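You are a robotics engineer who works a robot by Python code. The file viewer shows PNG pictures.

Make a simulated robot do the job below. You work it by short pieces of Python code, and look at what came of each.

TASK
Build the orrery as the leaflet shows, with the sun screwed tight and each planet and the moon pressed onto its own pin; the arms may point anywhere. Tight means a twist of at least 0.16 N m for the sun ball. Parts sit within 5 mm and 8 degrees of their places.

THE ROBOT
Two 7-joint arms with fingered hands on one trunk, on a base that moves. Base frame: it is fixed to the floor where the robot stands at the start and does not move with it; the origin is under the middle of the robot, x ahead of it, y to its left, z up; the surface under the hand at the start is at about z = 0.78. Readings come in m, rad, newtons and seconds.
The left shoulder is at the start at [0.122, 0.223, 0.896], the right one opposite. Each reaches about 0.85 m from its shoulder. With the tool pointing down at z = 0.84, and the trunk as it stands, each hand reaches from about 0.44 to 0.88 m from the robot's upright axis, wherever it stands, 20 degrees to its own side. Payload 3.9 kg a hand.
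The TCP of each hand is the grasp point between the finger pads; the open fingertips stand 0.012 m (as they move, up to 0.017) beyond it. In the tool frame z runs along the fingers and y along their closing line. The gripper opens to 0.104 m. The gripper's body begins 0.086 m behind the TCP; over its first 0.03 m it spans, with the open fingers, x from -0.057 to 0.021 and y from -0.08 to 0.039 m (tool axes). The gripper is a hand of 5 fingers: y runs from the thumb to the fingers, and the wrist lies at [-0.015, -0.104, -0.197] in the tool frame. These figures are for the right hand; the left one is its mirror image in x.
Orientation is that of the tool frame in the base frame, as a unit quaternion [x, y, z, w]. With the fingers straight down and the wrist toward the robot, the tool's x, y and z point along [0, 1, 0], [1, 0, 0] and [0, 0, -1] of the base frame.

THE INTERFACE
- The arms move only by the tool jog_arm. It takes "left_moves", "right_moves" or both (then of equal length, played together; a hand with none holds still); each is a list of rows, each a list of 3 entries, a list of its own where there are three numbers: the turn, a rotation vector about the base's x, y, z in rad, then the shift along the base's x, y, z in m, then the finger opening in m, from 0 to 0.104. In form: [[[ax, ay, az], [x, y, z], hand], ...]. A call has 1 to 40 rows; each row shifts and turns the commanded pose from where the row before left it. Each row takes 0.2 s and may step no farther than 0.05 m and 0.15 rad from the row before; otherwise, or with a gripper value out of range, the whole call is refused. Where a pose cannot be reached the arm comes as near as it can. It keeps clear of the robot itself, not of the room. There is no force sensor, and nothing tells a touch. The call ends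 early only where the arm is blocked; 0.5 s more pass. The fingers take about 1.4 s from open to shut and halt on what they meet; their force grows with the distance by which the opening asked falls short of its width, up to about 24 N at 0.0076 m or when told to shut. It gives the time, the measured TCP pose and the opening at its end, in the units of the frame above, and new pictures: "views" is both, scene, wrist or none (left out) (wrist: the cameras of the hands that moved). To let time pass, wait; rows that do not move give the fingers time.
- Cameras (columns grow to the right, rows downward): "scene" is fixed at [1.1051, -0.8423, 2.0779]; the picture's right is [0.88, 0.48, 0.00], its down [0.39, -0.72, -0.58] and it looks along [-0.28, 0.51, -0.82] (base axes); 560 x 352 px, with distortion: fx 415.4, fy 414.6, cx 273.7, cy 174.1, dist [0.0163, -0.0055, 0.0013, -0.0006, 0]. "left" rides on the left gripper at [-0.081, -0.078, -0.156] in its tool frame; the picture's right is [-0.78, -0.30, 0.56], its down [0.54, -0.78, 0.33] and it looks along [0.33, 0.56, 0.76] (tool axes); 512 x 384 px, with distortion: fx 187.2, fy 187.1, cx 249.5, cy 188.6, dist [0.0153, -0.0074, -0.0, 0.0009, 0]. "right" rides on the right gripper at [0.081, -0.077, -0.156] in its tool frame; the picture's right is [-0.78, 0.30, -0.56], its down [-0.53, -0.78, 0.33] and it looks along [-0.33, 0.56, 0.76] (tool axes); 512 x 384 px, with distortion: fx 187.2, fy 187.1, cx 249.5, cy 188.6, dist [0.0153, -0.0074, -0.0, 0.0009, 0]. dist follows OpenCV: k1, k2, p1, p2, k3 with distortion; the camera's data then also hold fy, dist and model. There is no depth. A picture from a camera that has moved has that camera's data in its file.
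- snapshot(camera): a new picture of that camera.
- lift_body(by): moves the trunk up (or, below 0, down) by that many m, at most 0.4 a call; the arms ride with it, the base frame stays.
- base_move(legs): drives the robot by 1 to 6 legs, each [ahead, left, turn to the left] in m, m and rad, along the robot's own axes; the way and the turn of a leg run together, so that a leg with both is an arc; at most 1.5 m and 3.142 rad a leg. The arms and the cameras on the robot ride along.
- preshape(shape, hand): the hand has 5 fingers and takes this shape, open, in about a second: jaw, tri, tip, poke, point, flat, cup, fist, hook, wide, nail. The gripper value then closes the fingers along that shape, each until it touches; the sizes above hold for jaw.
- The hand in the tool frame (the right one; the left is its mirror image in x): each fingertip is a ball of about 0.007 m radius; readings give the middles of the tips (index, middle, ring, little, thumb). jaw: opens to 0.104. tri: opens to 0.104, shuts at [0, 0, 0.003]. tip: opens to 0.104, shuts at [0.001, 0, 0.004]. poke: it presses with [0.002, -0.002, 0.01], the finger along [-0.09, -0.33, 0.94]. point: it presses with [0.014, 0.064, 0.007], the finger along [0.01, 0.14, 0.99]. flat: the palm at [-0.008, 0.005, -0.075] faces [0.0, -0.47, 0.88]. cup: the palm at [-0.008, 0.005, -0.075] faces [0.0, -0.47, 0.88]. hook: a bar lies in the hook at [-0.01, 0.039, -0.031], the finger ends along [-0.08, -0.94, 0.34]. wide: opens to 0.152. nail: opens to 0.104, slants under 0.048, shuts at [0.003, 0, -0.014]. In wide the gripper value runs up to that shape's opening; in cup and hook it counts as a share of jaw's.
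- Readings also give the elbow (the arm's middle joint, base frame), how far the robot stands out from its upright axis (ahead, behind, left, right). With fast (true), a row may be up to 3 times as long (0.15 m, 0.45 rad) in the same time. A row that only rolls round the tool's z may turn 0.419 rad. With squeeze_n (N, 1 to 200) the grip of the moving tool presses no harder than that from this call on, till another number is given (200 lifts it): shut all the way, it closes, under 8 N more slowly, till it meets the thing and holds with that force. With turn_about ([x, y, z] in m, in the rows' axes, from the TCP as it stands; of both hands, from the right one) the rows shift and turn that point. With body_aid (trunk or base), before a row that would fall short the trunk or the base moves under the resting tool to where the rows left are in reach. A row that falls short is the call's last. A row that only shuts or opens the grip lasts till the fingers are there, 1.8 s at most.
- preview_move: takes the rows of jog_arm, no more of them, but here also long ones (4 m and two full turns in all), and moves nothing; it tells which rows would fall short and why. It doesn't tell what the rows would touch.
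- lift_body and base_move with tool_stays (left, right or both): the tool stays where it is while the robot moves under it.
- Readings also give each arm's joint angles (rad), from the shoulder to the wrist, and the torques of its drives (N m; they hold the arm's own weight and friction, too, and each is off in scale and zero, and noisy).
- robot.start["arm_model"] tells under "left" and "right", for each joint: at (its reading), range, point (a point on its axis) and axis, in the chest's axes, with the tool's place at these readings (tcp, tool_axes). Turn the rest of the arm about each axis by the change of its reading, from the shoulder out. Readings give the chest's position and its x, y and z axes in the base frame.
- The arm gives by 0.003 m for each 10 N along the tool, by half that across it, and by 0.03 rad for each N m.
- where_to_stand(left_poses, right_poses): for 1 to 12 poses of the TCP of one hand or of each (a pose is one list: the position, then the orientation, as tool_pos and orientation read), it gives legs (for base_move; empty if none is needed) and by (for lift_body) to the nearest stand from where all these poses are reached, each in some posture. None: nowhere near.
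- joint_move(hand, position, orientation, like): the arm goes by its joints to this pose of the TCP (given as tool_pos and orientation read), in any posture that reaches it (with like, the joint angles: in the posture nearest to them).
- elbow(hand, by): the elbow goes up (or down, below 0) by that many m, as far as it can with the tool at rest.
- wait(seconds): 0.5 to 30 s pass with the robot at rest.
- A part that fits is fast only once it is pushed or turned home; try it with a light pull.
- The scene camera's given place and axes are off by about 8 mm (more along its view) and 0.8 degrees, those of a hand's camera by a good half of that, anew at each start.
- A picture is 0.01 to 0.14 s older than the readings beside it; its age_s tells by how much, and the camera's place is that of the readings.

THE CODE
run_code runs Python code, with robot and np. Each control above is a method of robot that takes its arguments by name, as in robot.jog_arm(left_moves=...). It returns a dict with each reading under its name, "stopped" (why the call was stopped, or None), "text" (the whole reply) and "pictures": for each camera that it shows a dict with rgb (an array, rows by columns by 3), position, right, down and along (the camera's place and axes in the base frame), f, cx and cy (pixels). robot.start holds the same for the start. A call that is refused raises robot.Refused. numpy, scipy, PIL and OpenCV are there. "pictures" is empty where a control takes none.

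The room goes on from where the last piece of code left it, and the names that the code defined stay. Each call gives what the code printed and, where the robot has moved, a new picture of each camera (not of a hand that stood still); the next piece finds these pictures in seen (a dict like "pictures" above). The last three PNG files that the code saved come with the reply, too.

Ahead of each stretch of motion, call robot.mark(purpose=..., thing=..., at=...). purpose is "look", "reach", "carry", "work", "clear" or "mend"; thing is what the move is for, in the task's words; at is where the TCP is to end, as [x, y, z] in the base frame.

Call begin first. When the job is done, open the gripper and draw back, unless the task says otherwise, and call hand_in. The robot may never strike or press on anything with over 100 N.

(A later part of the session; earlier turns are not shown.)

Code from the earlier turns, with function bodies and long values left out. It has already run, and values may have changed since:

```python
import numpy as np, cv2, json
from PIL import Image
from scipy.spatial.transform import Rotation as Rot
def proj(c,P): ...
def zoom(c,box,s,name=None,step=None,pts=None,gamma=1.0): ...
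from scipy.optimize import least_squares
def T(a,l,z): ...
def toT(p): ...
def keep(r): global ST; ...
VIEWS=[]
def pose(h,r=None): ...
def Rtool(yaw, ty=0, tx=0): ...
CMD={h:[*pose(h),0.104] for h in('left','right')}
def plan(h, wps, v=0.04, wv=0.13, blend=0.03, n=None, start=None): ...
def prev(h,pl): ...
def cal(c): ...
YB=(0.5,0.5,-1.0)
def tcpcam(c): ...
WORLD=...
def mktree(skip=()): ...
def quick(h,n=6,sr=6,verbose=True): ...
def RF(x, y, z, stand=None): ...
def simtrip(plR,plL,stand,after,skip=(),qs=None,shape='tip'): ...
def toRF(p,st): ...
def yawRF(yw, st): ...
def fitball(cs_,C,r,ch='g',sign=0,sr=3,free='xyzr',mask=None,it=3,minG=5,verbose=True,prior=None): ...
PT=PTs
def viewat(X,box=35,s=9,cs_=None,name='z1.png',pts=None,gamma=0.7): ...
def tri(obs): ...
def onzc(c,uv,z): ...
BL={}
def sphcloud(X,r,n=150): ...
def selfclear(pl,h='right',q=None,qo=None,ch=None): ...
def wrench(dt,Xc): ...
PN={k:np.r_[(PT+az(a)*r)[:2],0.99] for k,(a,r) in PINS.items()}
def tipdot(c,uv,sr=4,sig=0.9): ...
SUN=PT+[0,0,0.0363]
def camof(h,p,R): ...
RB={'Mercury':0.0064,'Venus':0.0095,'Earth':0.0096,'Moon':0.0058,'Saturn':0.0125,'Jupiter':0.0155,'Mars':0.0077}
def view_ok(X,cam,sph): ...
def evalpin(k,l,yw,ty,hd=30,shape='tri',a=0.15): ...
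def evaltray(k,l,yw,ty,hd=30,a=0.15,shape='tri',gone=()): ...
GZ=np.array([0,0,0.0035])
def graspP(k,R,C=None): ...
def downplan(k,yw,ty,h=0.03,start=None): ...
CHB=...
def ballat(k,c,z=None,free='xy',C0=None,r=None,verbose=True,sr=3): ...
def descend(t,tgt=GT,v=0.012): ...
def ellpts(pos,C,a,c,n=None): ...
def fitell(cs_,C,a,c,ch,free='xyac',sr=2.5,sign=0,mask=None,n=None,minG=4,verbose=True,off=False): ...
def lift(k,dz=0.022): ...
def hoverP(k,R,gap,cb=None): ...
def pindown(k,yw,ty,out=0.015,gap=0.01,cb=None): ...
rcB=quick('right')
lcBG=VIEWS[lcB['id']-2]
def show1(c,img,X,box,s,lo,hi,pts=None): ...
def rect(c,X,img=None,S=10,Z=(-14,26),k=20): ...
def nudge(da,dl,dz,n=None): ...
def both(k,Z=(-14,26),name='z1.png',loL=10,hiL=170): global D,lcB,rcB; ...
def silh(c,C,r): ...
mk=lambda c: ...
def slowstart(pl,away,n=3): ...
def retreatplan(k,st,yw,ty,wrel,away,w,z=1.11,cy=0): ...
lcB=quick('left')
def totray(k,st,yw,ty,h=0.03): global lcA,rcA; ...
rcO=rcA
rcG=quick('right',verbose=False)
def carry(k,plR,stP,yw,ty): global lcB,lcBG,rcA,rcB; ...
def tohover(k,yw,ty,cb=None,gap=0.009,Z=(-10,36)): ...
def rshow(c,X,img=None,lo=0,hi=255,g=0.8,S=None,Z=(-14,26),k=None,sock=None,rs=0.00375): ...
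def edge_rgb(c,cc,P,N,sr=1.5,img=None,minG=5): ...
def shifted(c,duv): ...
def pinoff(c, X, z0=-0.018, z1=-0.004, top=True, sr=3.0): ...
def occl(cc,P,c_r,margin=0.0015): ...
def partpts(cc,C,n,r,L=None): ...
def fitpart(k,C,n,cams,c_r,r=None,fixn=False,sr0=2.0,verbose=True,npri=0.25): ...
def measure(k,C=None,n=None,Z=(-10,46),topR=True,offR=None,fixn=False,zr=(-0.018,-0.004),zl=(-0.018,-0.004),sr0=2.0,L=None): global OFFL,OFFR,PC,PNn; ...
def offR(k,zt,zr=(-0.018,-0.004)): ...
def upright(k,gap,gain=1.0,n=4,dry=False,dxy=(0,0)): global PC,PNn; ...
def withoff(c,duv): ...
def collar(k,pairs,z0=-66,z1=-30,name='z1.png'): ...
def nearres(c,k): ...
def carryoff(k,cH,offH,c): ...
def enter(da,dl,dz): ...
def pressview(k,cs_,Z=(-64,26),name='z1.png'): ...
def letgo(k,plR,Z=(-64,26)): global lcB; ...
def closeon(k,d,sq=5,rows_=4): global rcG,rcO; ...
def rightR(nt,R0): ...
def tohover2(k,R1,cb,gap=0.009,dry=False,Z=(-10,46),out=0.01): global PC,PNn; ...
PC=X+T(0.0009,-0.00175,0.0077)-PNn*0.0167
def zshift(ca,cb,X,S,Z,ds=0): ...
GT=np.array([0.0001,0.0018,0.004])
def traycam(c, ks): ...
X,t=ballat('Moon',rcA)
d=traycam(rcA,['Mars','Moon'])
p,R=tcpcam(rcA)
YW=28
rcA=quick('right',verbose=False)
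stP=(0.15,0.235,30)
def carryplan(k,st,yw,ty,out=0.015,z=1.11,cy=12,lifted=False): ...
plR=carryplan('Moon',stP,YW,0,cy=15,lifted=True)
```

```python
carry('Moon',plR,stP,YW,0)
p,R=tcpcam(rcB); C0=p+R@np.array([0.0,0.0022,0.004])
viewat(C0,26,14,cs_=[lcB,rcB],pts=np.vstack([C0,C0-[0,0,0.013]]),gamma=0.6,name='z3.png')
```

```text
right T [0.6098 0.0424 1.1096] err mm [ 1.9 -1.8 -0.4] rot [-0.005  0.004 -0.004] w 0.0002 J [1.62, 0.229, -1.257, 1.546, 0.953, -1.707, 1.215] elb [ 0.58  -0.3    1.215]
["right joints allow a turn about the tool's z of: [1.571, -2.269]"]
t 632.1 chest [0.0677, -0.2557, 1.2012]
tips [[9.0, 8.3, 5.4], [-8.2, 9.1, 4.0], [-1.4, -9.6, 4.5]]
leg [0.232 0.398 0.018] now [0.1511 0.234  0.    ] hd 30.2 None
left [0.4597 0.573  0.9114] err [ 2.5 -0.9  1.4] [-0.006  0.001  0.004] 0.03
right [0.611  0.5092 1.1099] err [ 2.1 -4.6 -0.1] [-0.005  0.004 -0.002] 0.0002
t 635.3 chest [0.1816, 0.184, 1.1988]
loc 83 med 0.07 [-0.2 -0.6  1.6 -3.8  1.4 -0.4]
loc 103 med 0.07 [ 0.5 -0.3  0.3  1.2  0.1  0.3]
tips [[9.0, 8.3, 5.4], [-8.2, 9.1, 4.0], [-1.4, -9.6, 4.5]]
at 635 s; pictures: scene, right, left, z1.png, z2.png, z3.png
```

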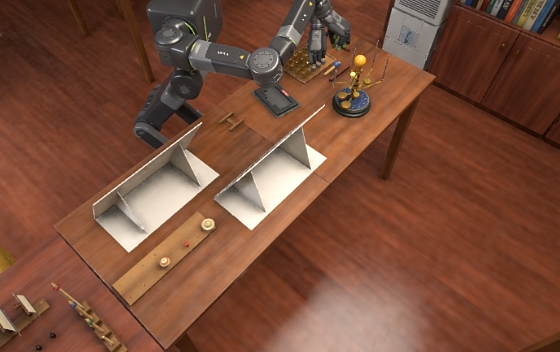

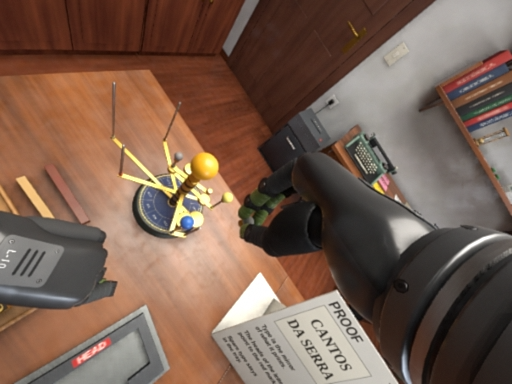

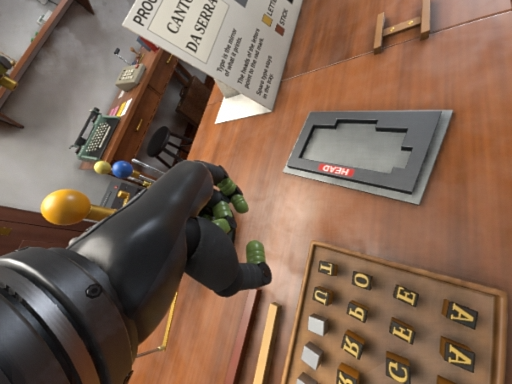

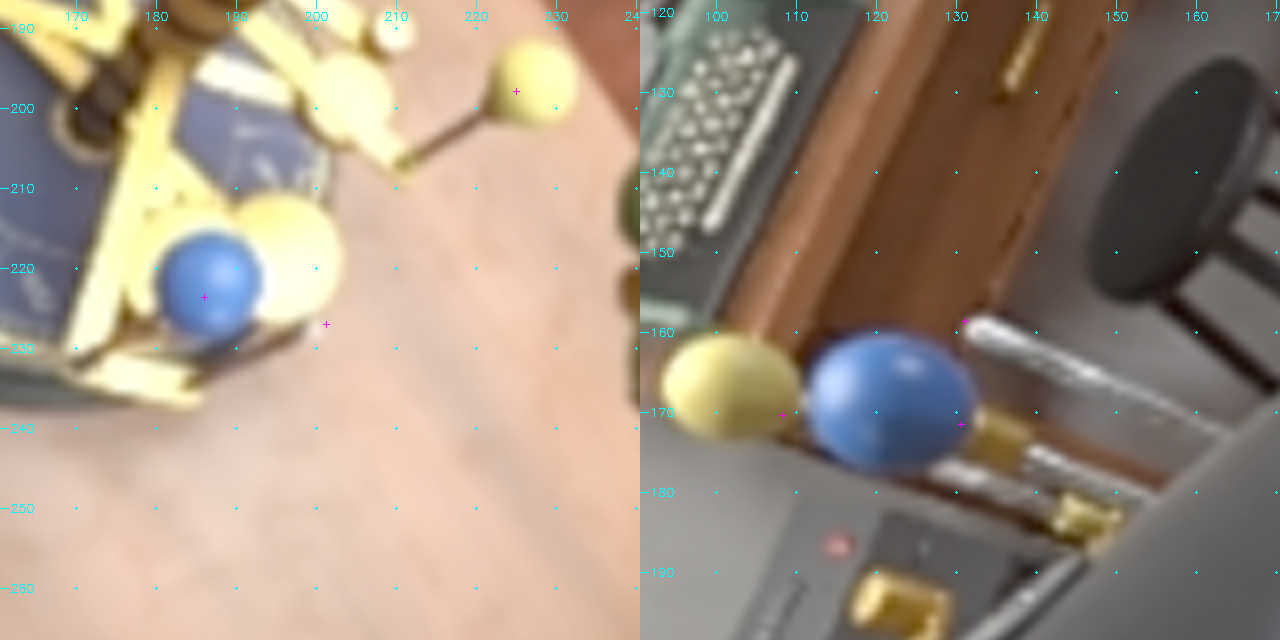

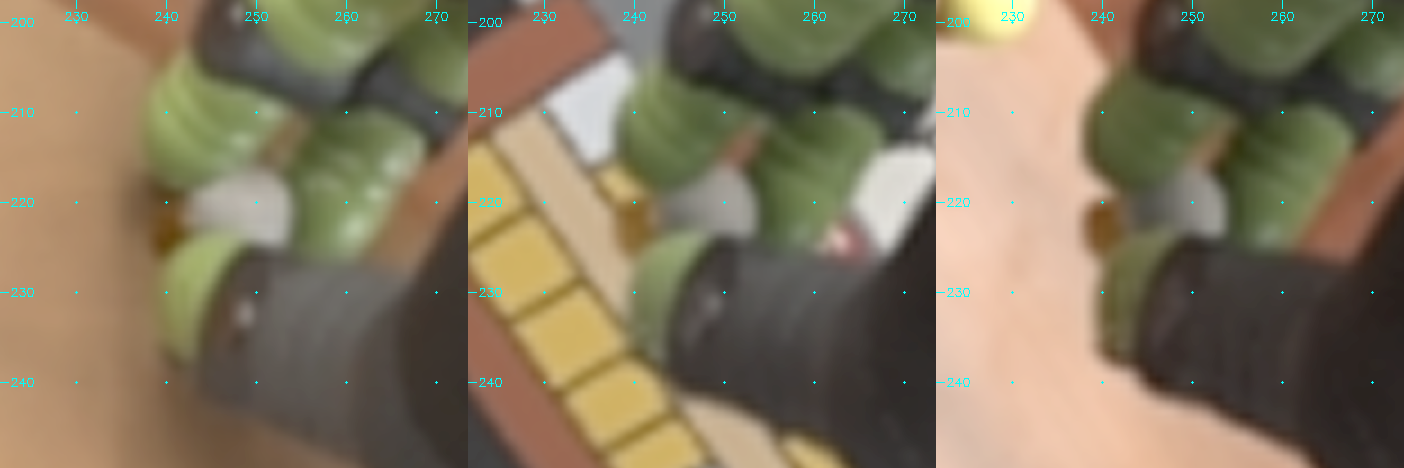

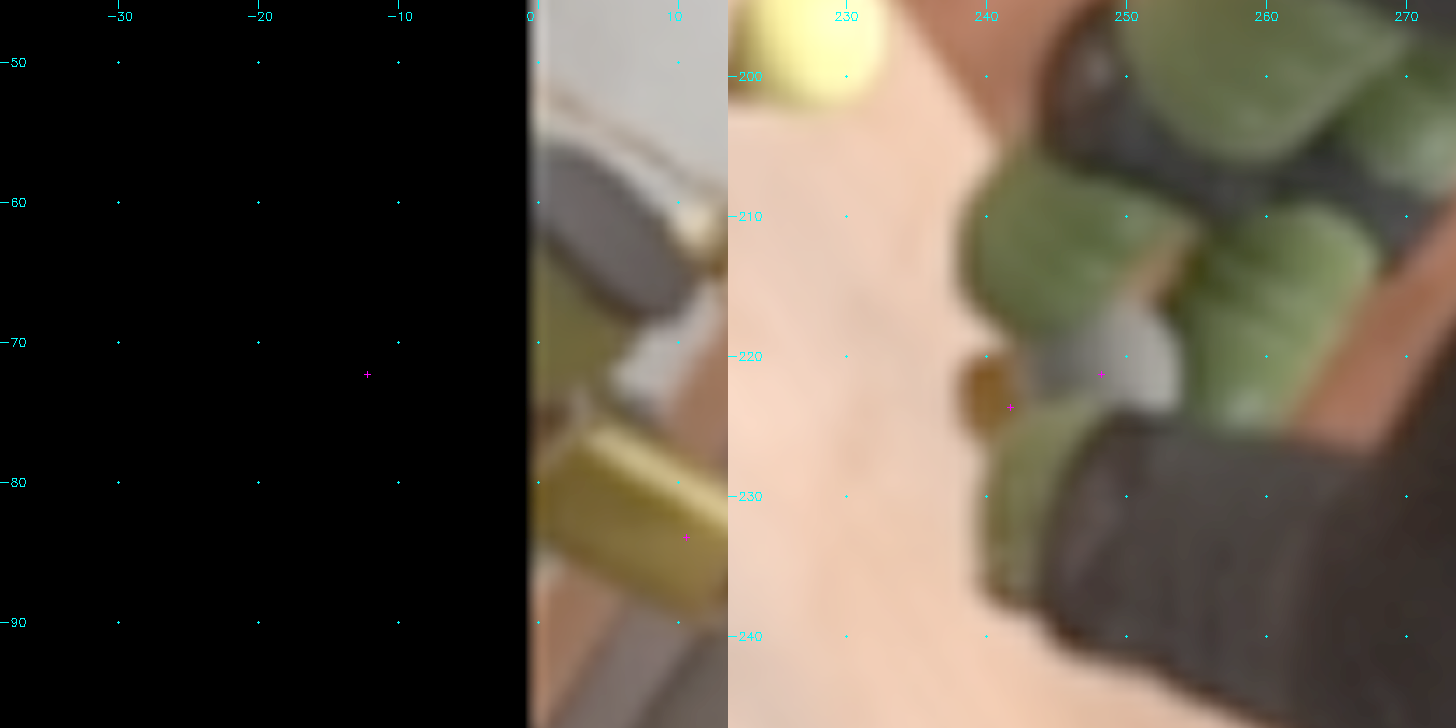

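```python
X=PN['Moon']; oR=tipdot(rcB,np.array([199.7,227.6]),2); print(oR)
uL=proj(cal(lcB),X)+pinoff(lcB,X)
Xm,res=tri([(rcB,oR[0]),(lcB,uL)]); print('moon pin moved',np.round(1000*toT(Xm-X),1),res)
CE,_=fitball([rcB,lcB],PN['Earth']+[0,0,0.0095],0.0095,ch=CHB['Earth'],free='xyz',sr=4); print('earth',np.round(1000*toT(CE-PN['Earth']),1))
CV,_=fitball([rcB,lcB],PN['Venus']+[0,0,0.0095],0.0095,ch=CHB['Venus'],free='xyz',sr=3); print('venus',np.round(1000*toT(CV-PN['Venus']),1))
CS,_=fitball([rcB,lcB],SUN,0.0217,ch=YB,free='xyz',sr=3); print('sun',np.round(1000*toT(CS-SUN),1))
```

```text
(array([200.25, 228.25]), np.float64(17.47048198081936))
moon pin moved [-2.1  0.1 -0.5] [array([-0.15, -0.35]), array([ 0.22, -0.4 ])]
ball [0.5991 0.5446 0.9939] r 0.0095 n [72, 72] med 0.33
earth [-1.6  1.3 10.1]
ball [0.6818 0.5407 0.992 ] r 0.0095 n [72, 61] med 0.21
venus [-0.6 -1.4  8.2]
ball [0.667  0.6028 1.0106] r 0.0217 n [70, 69] med 0.21
sun [ 1.1 -0.4 -0.5]
at 635 s; pictures: none, as the robot has not moved
```

```python
dE=T(-0.0018,0.0007,-0.0004); PN['Moon']=PN['Moon']+dE; PN['Earth']=PN['Earth']+dE
WORLD['bEarth']=sphcloud(PN['Earth']+[0,0,0.0098],0.0095,300); OT=mktree()
cb=np.array([0.0,0.0022,0.004]); R1=Rtool(YW,0)
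tohover2('Moon',R1,cb,dry=True,out=0.006)
```

```text
sim right 7 err 0.0001 lim 0.32(j6) tips:4 curl:38 thenar:51 body:57 [ 1.43  0.22 -1.39  1.52  0.78 -1.53  1.29] [0.581 0.167 1.149]
self (0.067, 'cam', 'wrist', array([0.61, 0.53, 0.99]))
at 635 s; pictures: none, as the robot has not moved
```

```python
SW=(14,14)
tohover2('Moon',R1,cb,out=0.006,Z=(-24,36)); X=PN['Moon']
viewat(X,26,14,cs_=[lcB,rcB],pts=np.vstack([PC,PC-[0,0,0.013],X,X-[0,0,0.02],PN['Earth']+[0,0,0.0098]]),gamma=0.7,name='z1.png')
```

```text
right T [0.6147 0.5243 1.0119] err mm [ 1.6 -1.   2.5] rot [ 0.007 -0.001  0.001] w 0.0002 J [1.463, 0.222, -1.365, 1.543, 0.81, -1.564, 1.285] elb [0.586 0.166 1.161]
["right joints allow a turn about the tool's z of: [1.571, -2.269]"]
t 637.0 chest [0.1823, 0.1838, 1.2]
tq [21.49, 0.64, 8.63, 0.98, -0.43, 0.24, 0.01]
tips [[9.0, 8.3, 5.4], [-8.2, 9.1, 4.0], [-1.4, -9.6, 4.5]] ball-pin [-2.3 -2.5 23.3] cmd [-1.9 -1.  22.5]
az 168.9 el 17.4 d 0.284 e [-0.19 -0.98  0.  ]
az 163.6 el 57.9 d 0.218 e [-0.28 -0.96  0.  ]
at 637 s; pictures: scene, right, z2.png, z1.png
```

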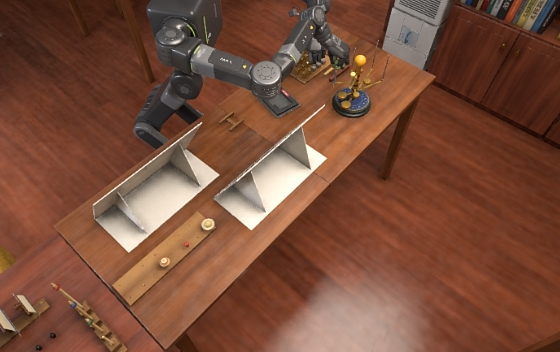

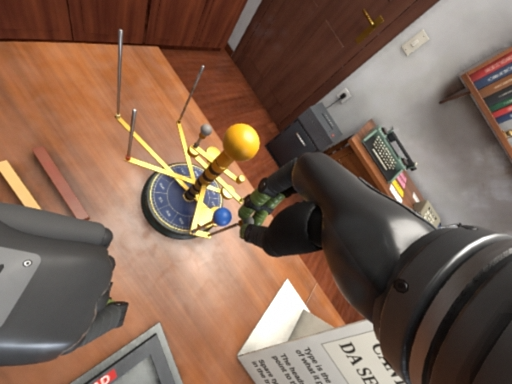

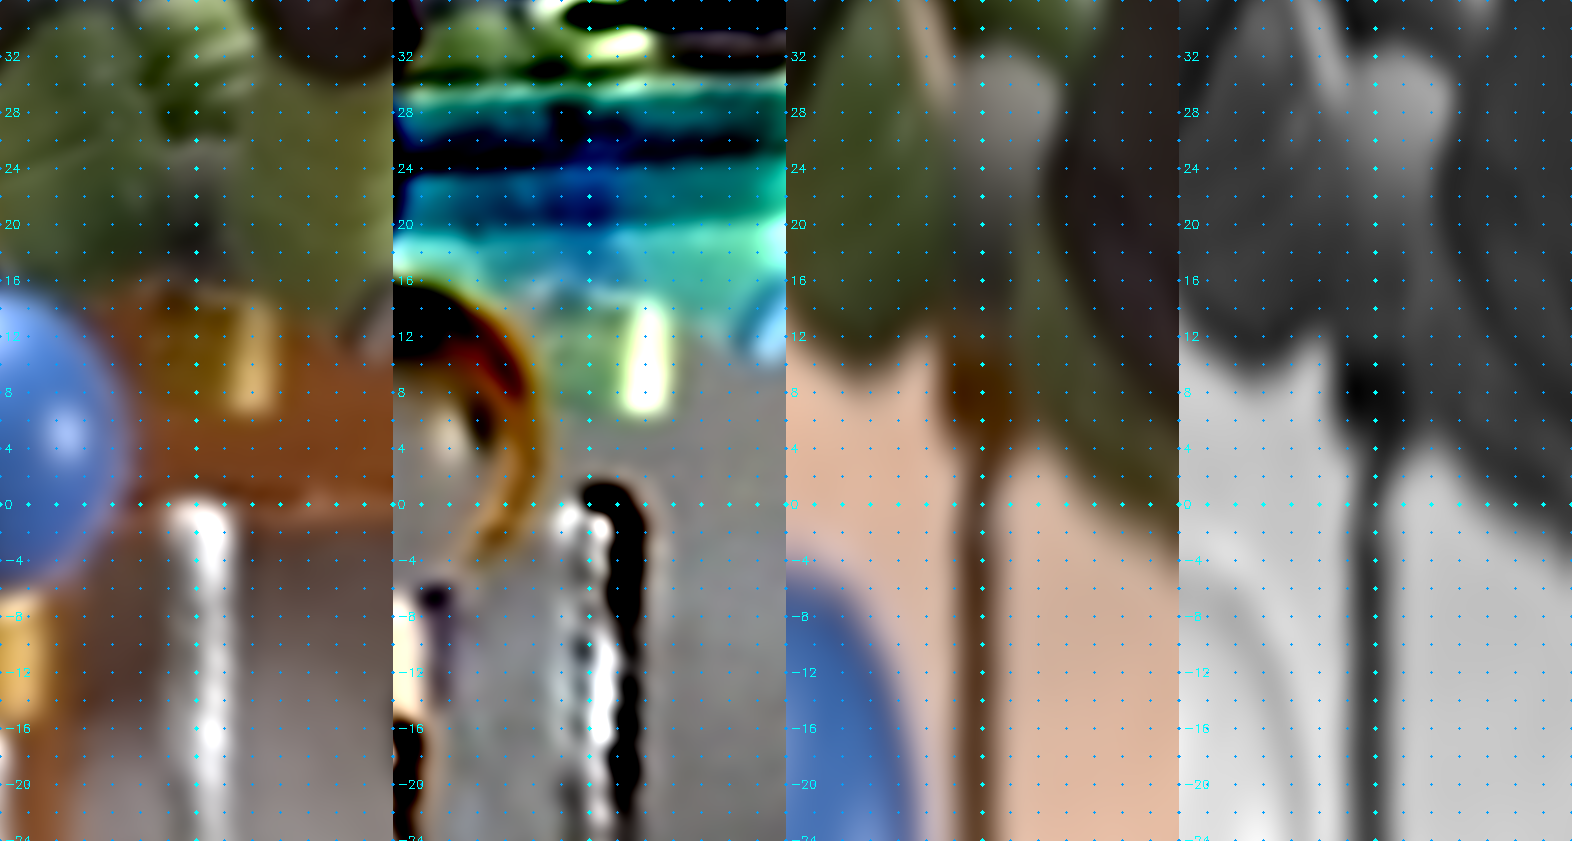

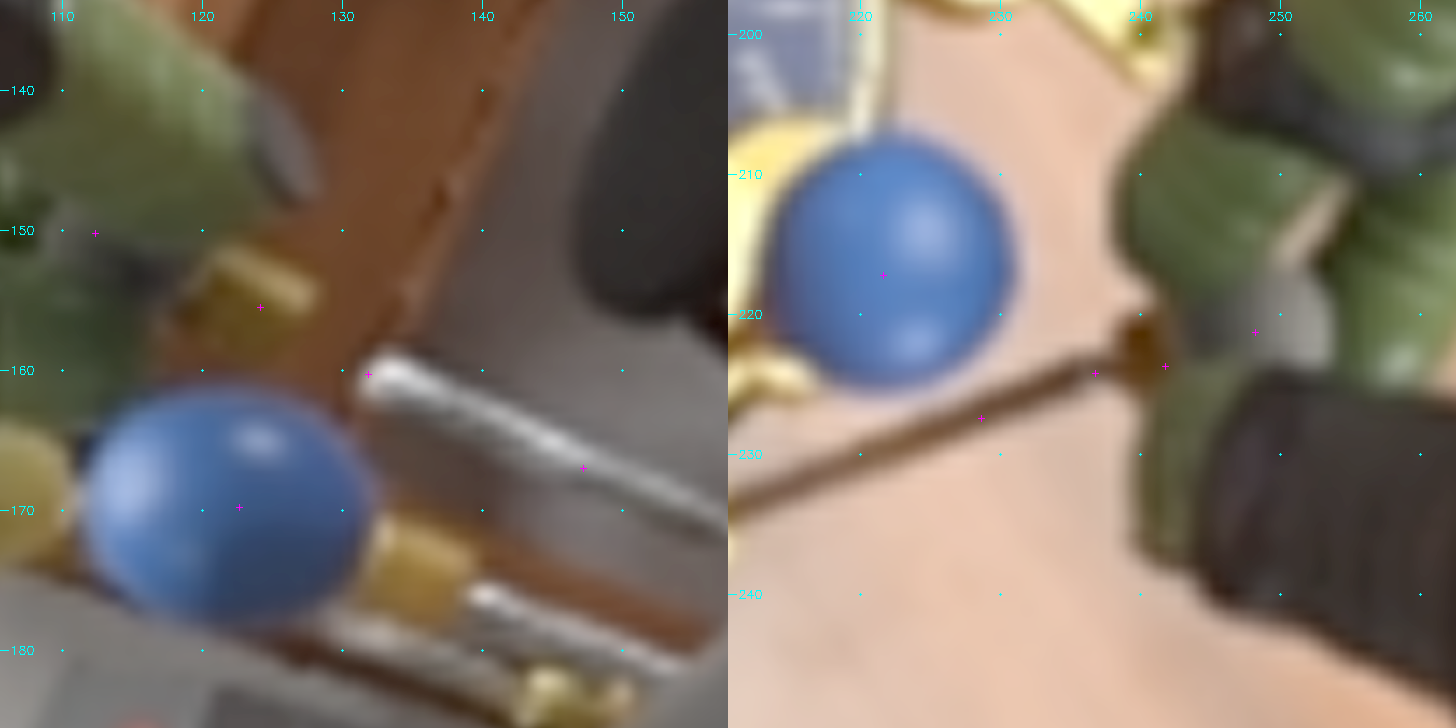

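```python
rc0=VIEWS[lcBG['id']-1]; print(rc0['cam'])
zE=PN['Moon'][2]+0.0097
def earthxy(c):
    C,_=fitball([c],np.r_[PN['Earth'][:2],zE],0.0095,ch=CHB['Earth'],free='xy',sr=3,verbose=False); return C
tip0=onzc(rc0,tipdot(rc0,np.array([200.2,228.2]),2)[0],PN['Moon'][2]); vE=tip0-earthxy(rc0); print('tip-earth',np.round(1000*toT(vE),1),np.linalg.norm(vE[:2]),'earlier',np.round(1000*toT(PN['Moon']-PN['Earth']),1))
def offByEarth(c,v):
    X=PN['Moon']; Xn=earthxy(c)+v; cc=cal(c); o=proj(cc,Xn)-proj(cc,X); up=proj(cc,X+[0,0,0.001])-proj(cc,X); u=up/np.linalg.norm(up); lat=pinoff(c,X,top=False,z0=-0.03,z1=-0.010)
    print('z-equivalent %.1f'%(o@up/(up@up)),'lateral by earth',np.round(o-(o@u)*u,2),'by shaft',np.round(lat,2)); return lat+(o@u)*u
v2=PN['Moon']-PN['Earth']-[0,0,0.0097]
o1=offByEarth(rcB,vE); o2=offByEarth(rcB,v2)
Image.fromarray(np.hstack([rshow(rcB,X,None,60,230,1.0,S=7,Z=(-12,16),k=28),rshow(rcB,X,rcB['rgbf']@np.array([-1,0,1.]),-80,-20,1.0,S=7,Z=(-12,16),k=28),rshow(lcB,X,None,20,255,0.8,S=7,Z=(-12,16),k=28)])).save('z1.png')
```

```text
right
tip-earth [ 14.8 -19.3  -9.7] 0.024357325246622423 earlier [ 16.2 -17.7   0. ]
z-equivalent -0.2 lateral by earth [0.41 1.03] by shaft [-0.12 -0.3 ]
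z-equivalent 1.2 lateral by earth [-0.24 -0.6 ] by shaft [-0.12 -0.3 ]
at 637 s; pictures: z1.png
```

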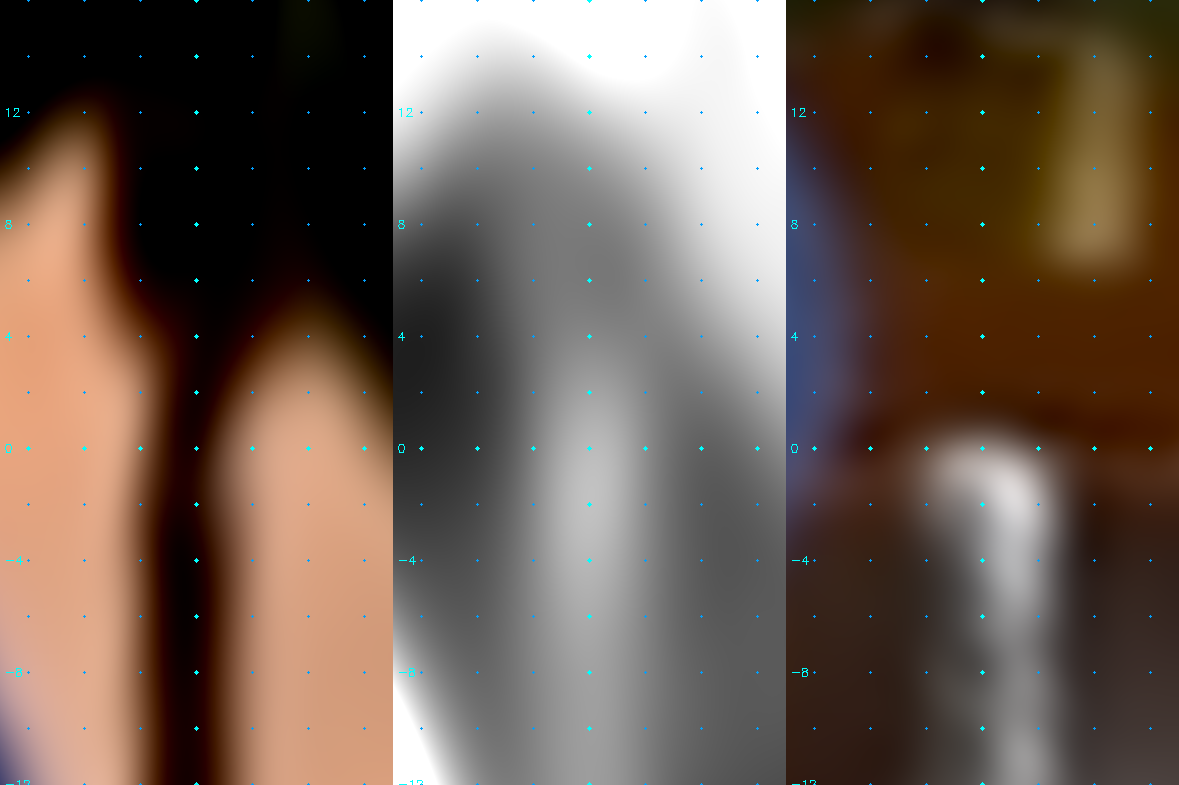

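```python
rcH=rcB; lcH=lcB; EH=earthxy(rcH); PV=[lcBG,lcB]
nudge(-1.3,1.25,-5.2,n=3); both('Moon',Z=(-24,30))
print('earth seen moved',np.round(1000*toT(earthxy(rcB)-EH),2))
```

```text
right T [0.6123 0.5259 1.0059] err mm [ 0.4 -0.6  1.7] rot [0.006 0.001 0.001] w 0.0002 J [1.454, 0.216, -1.37, 1.539, 0.799, -1.559, 1.29] elb [0.584 0.166 1.157]
["right joints allow a turn about the tool's z of: [1.571, -2.269]"]
t 638.1 chest [0.1823, 0.1838, 1.2]
tq [22.39, -0.86, 8.99, 1.37, -0.38, 0.17, 0.03]
tips [[8.9, 8.8, 4.4], [-8.2, 9.1, 4.0], [-0.5, -9.6, 2.7]] ball-pin [-4.  -1.2 18.3] cmd [-3.2  0.2 17.3]
az 168.9 el 17.4 d 0.283 e [-0.19 -0.98  0.  ]
az 163.4 el 56.8 d 0.215 e [-0.29 -0.96  0.  ]
earth seen moved [ 0.2  -0.59  0.  ]
at 638 s; pictures: scene, right, z1.png
```

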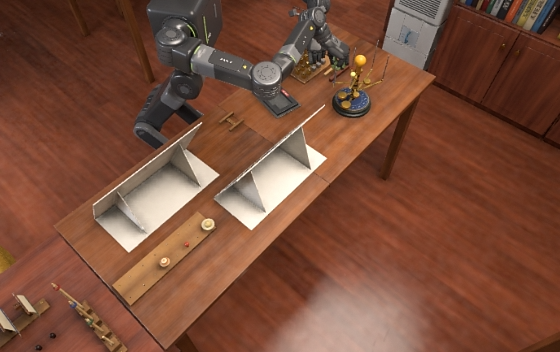

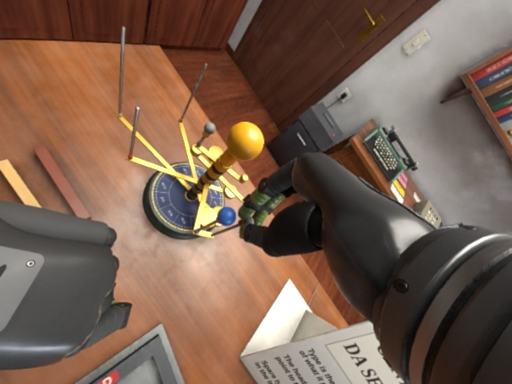

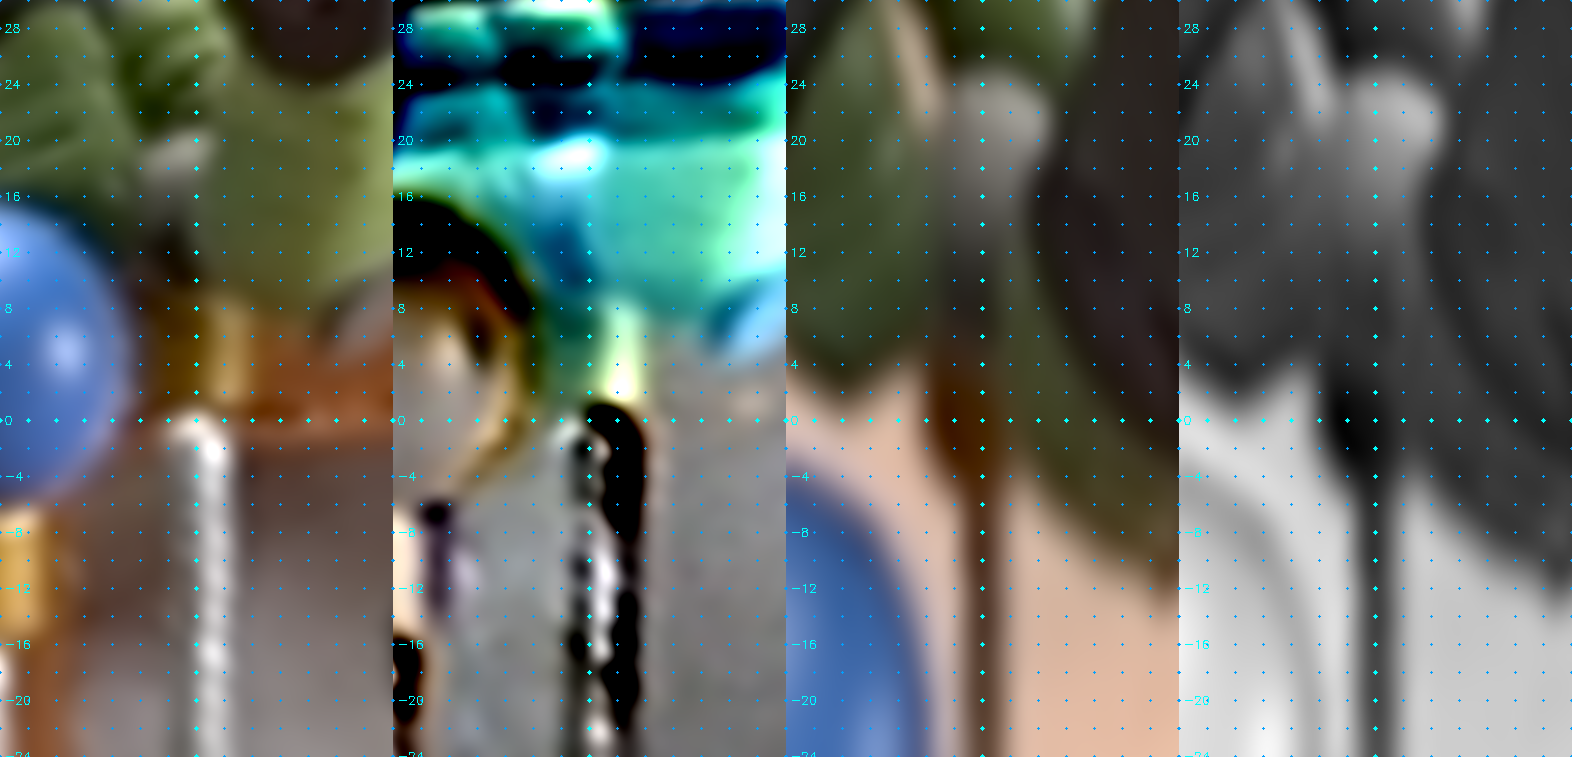

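```python
enter(0.35,-0.95,3.9); both('Moon',Z=(-24,30)); print('earth seen moved',np.round(1000*toT(earthxy(rcB)-EH),2))
```

```text
right T [0.6138 0.5259 1.0024] err mm [1.6 0.4 2.1] rot [ 0.007 -0.001  0.001] w 0.0021 J [1.447, 0.22, -1.372, 1.543, 0.794, -1.555, 1.292] elb [0.581 0.165 1.156]
["right joints allow a turn about the tool's z of: [1.571, -2.269]"]
t 639.1 chest [0.1823, 0.1838, 1.2]
tq [21.96, -0.13, 8.93, 1.32, -0.42, 0.23, 0.11]
tips [[9.1, 9.6, 4.3], [-8.2, 9.1, 4.0], [-0.5, -9.6, 2.7]] ball-pin [-3.4 -2.3 15.4] cmd [-2.9 -0.7 13.4]
az 168.9 el 17.4 d 0.284 e [-0.19 -0.98  0.  ]
az 163.8 el 56.6 d 0.212 e [-0.28 -0.96  0.  ]
earth seen moved [-0.06 -0.34  0.  ]
at 639 s; pictures: scene, right, z1.png
```

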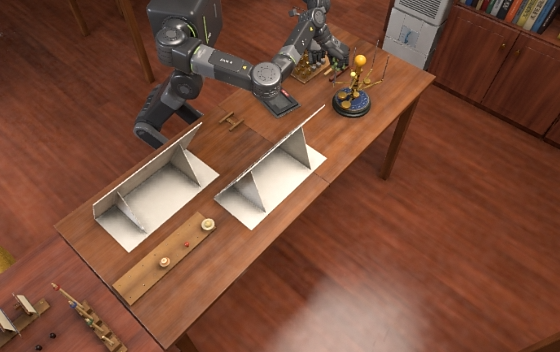

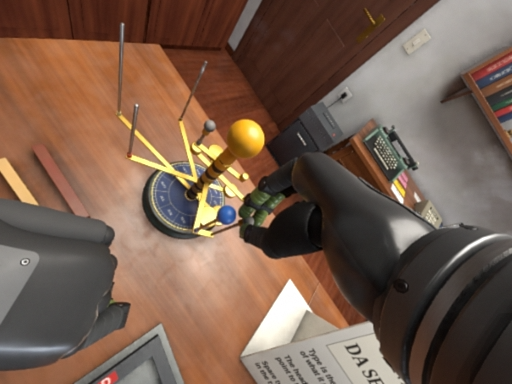

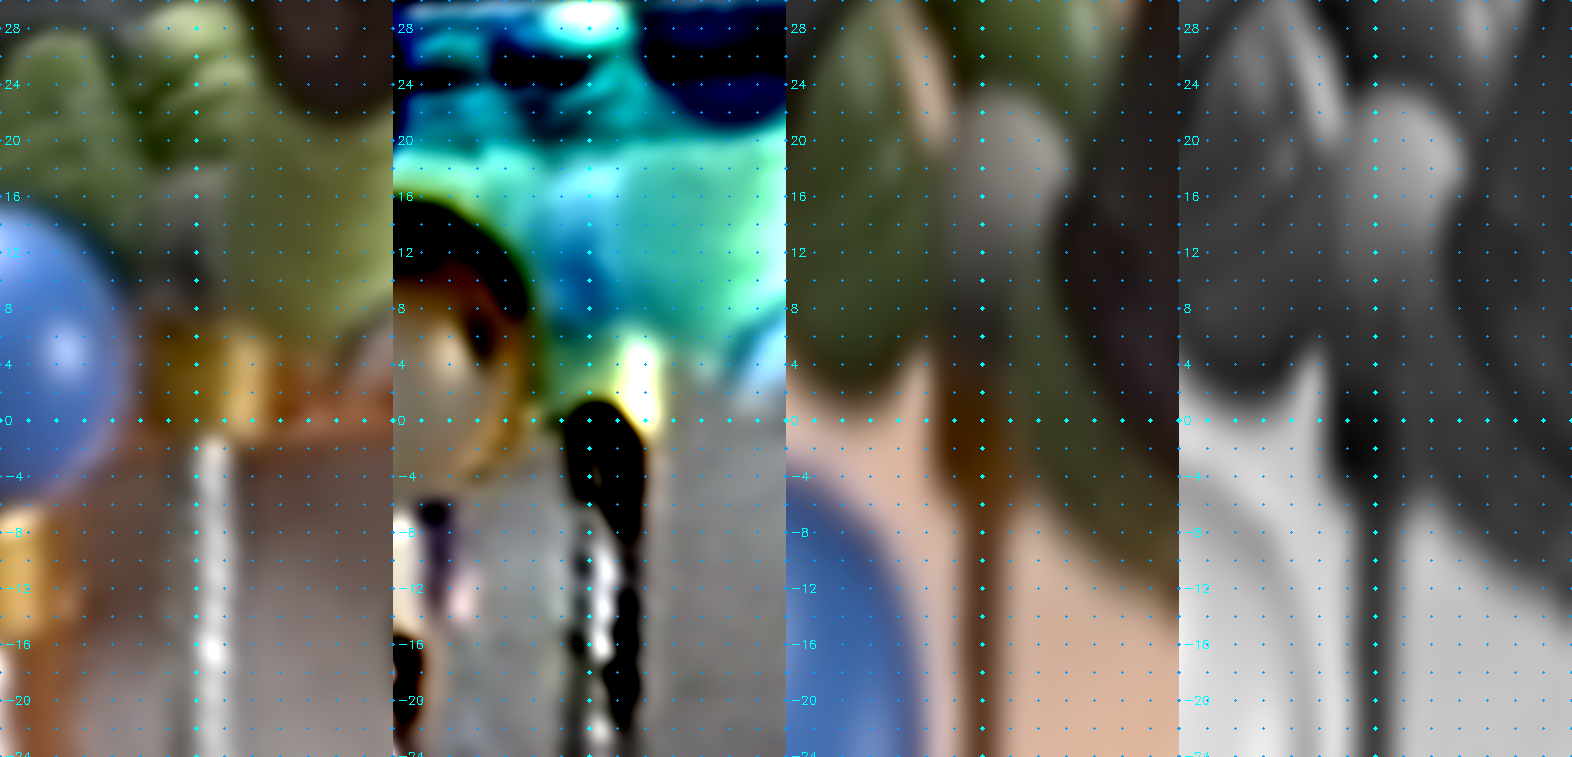

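```python
lcQ=lcB; rcQ=rcB
nudge(0,0,-2.0,n=2); both('Moon',Z=(-24,30)); print('earth seen moved',np.round(1000*toT(earthxy(rcB)-EH),2))
print('earth',zshift(lcQ,lcB,X,8,(-16,14),-15),'socket',zshift(lcQ,lcB,X,3,(-3,8),2))
```

```text
right T [0.613  0.5244 1.0002] err mm [ 0.8 -1.1  1.9] rot [0.006 0.001 0.001] w 0.0008 J [1.442, 0.222, -1.374, 1.541, 0.791, -1.55, 1.292] elb [0.583 0.165 1.154]
["right joints allow a turn about the tool's z of: [1.571, -2.269]"]
t 640.0 chest [0.1823, 0.1838, 1.2]
tq [22.55, -0.48, 8.94, 1.62, -0.39, 0.13, 0.05]
tips [[9.2, 7.9, 3.9], [-8.2, 9.1, 4.0], [-0.5, -9.6, 2.7]] ball-pin [-2.8 -2.6 12.1] cmd [-2.9 -0.7 11.4]
az 168.9 el 17.4 d 0.283 e [-0.19 -0.98  0.  ]
az 164.0 el 56.2 d 0.209 e [-0.28 -0.96  0.  ]
earth seen moved [-0.21 -0.65  0.  ]
earth (np.float64(-0.12), np.float64(-0.12), 0.98) socket (np.float64(0.12), np.float64(-3.53), 0.94)
at 640 s; pictures: scene, z1.png
```

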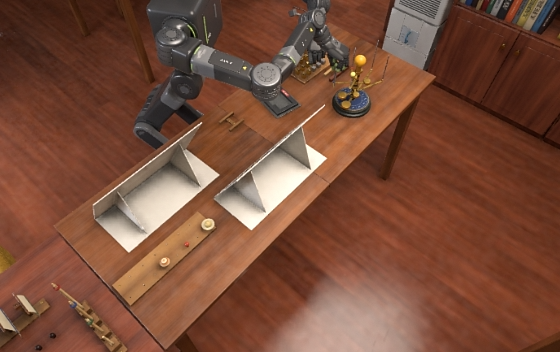

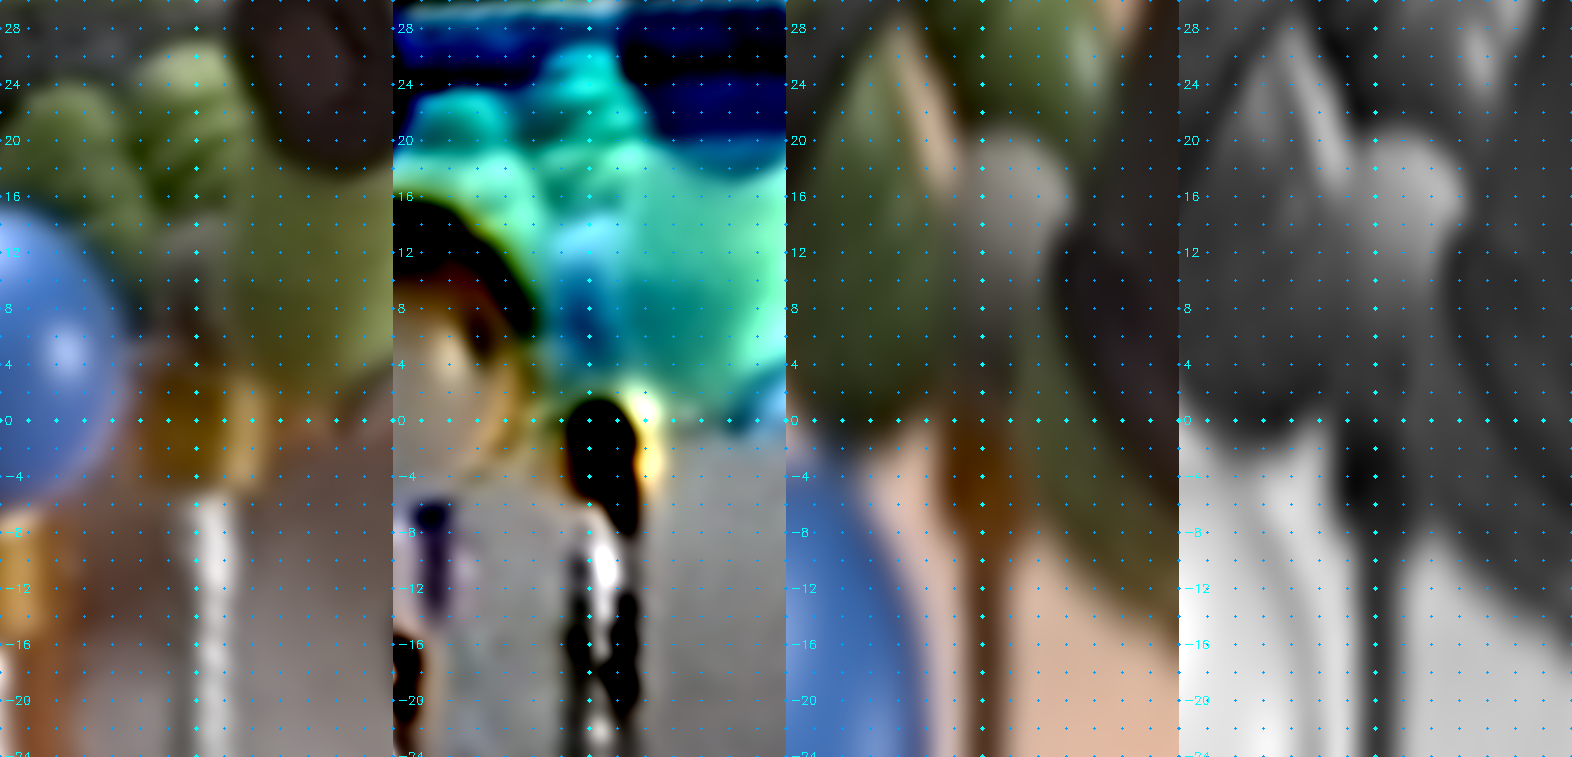

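```python
robot.mark(purpose='work',thing='Moon',at=[float(x) for x in CMD['right'][0]-[0,0,0.0075]])
lcQ2=lcB; PV=[lcH,lcB]
nudge(0,0,-7.5,n=4); both('Moon',Z=(-24,30),name='z2.png'); PV.append(lcB); pressview('Moon',PV,Z=(-40,26))
print('earth',zshift(lcQ2,lcB,X,8,(-16,10),-15),'socket',zshift(lcQ2,lcB,X,3,(-8,-1),1))
```

```text
right T [0.6121 0.5237 0.9927] err mm [-0.1 -1.9  1.9] rot [ 0.007 -0.001  0.001] w 0.0026 J [1.431, 0.222, -1.379, 1.541, 0.78, -1.545, 1.295] elb [0.583 0.163 1.151]
["right joints allow a turn about the tool's z of: [1.571, -2.269]"]
t 641.0 chest [0.182, 0.1836, 1.1992]
tq [20.84, 0.21, 7.92, 1.01, -0.45, 0.33, 0.11]
tips [[9.2, 7.9, 3.9], [-8.2, 9.1, 4.0], [-0.5, -9.6, 2.7]] ball-pin [-3.6 -2.8  7.2] cmd [-2.9 -0.7  3.9]
az 168.9 el 17.4 d 0.284 e [-0.19 -0.98  0.  ]
az 164.2 el 55.3 d 0.205 e [-0.27 -0.96  0.  ]
earth (np.float64(1.28), np.float64(-2.33), 0.95) socket (np.float64(1.53), np.float64(-4.03), 0.96)
at 641 s; pictures: scene, right, z2.png, z1.png
```

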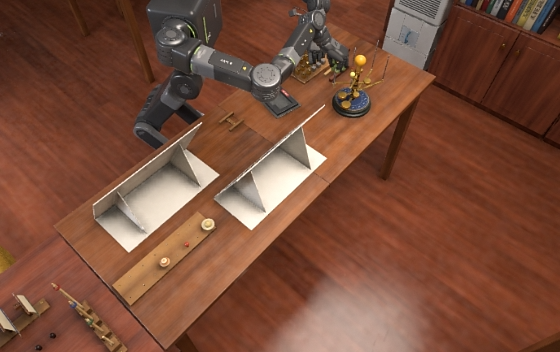

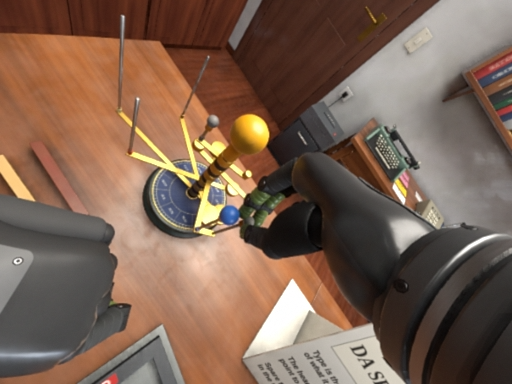

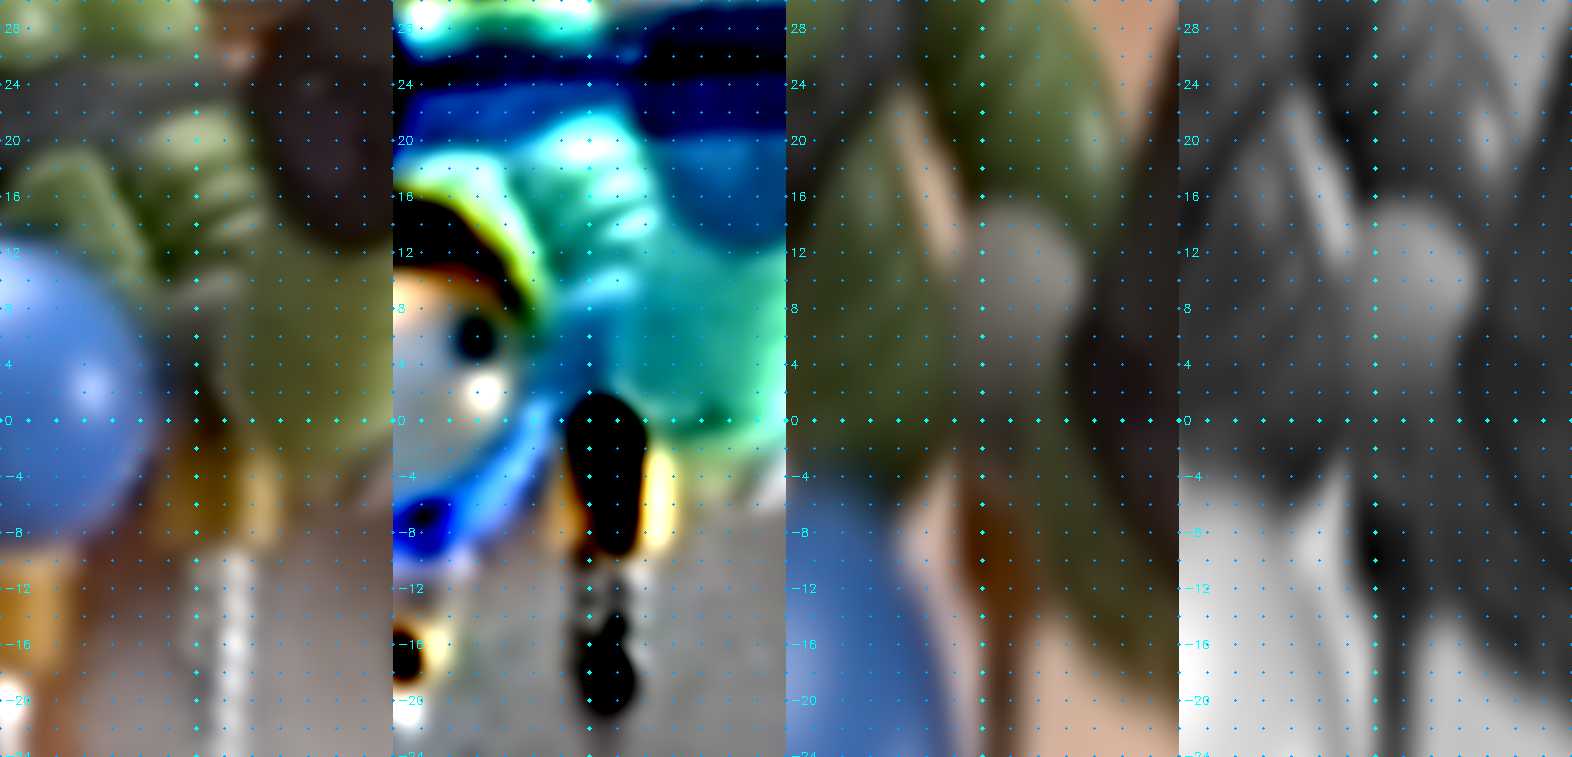

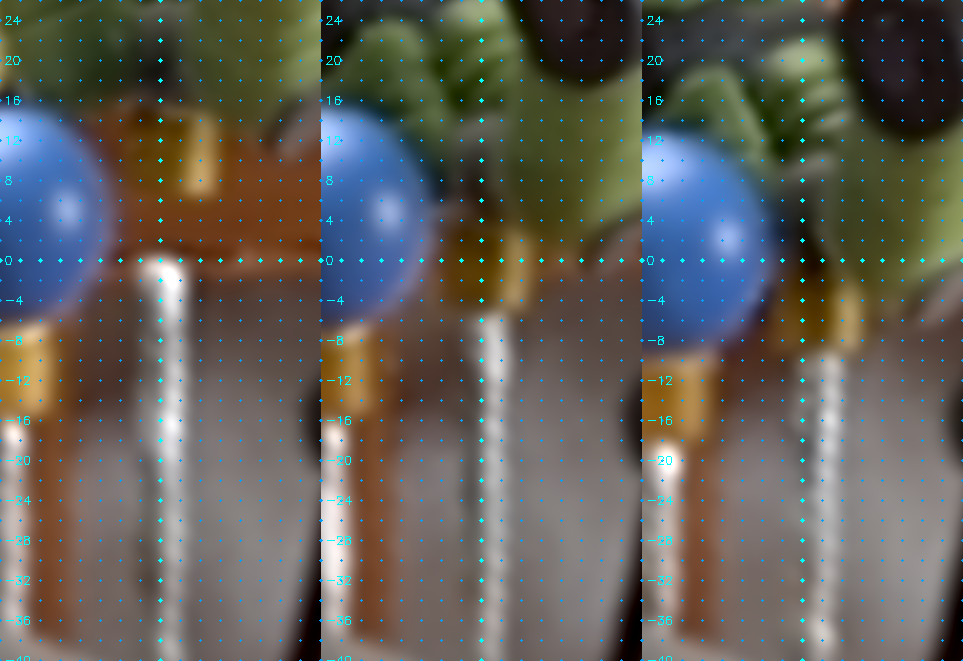

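```python
lcQ3=lcB
nudge(0,0,-3.8,n=3); both('Moon',Z=(-24,30),name='z2.png'); PV.append(lcB); pressview('Moon',PV,Z=(-40,26))
print('earth',zshift(lcQ3,lcB,X,8,(-18,8),-14),'socket',zshift(lcQ3,lcB,X,3,(-12,-5),2))
```

```text
right T [0.6126 0.5246 0.9905] err mm [ 0.4 -0.9  3.5] rot [ 0.007 -0.001  0.004] w 0.0028 J [1.424, 0.22, -1.382, 1.541, 0.773, -1.538, 1.299] elb [0.583 0.164 1.147]
["right joints allow a turn about the tool's z of: [1.571, -2.269]"]
t 641.9 chest [0.1817, 0.1834, 1.1992]
tq [19.77, -0.45, 7.11, 1.01, -0.37, 0.34, 0.08]
tips [[9.2, 7.9, 3.9], [-8.2, 9.1, 4.0], [-0.1, -8.9, 2.7]] ball-pin [-4.1 -2.6  3.1] cmd [-2.9 -0.7  0.1]
az 168.9 el 17.4 d 0.284 e [-0.19 -0.98  0.  ]
az 164.3 el 54.5 d 0.202 e [-0.27 -0.96  0.  ]
earth (np.float64(0.42), np.float64(-0.92), 0.97) socket (np.float64(0.78), np.float64(-3.32), 0.96)
at 642 s; pictures: scene, right, z2.png, z1.png
```

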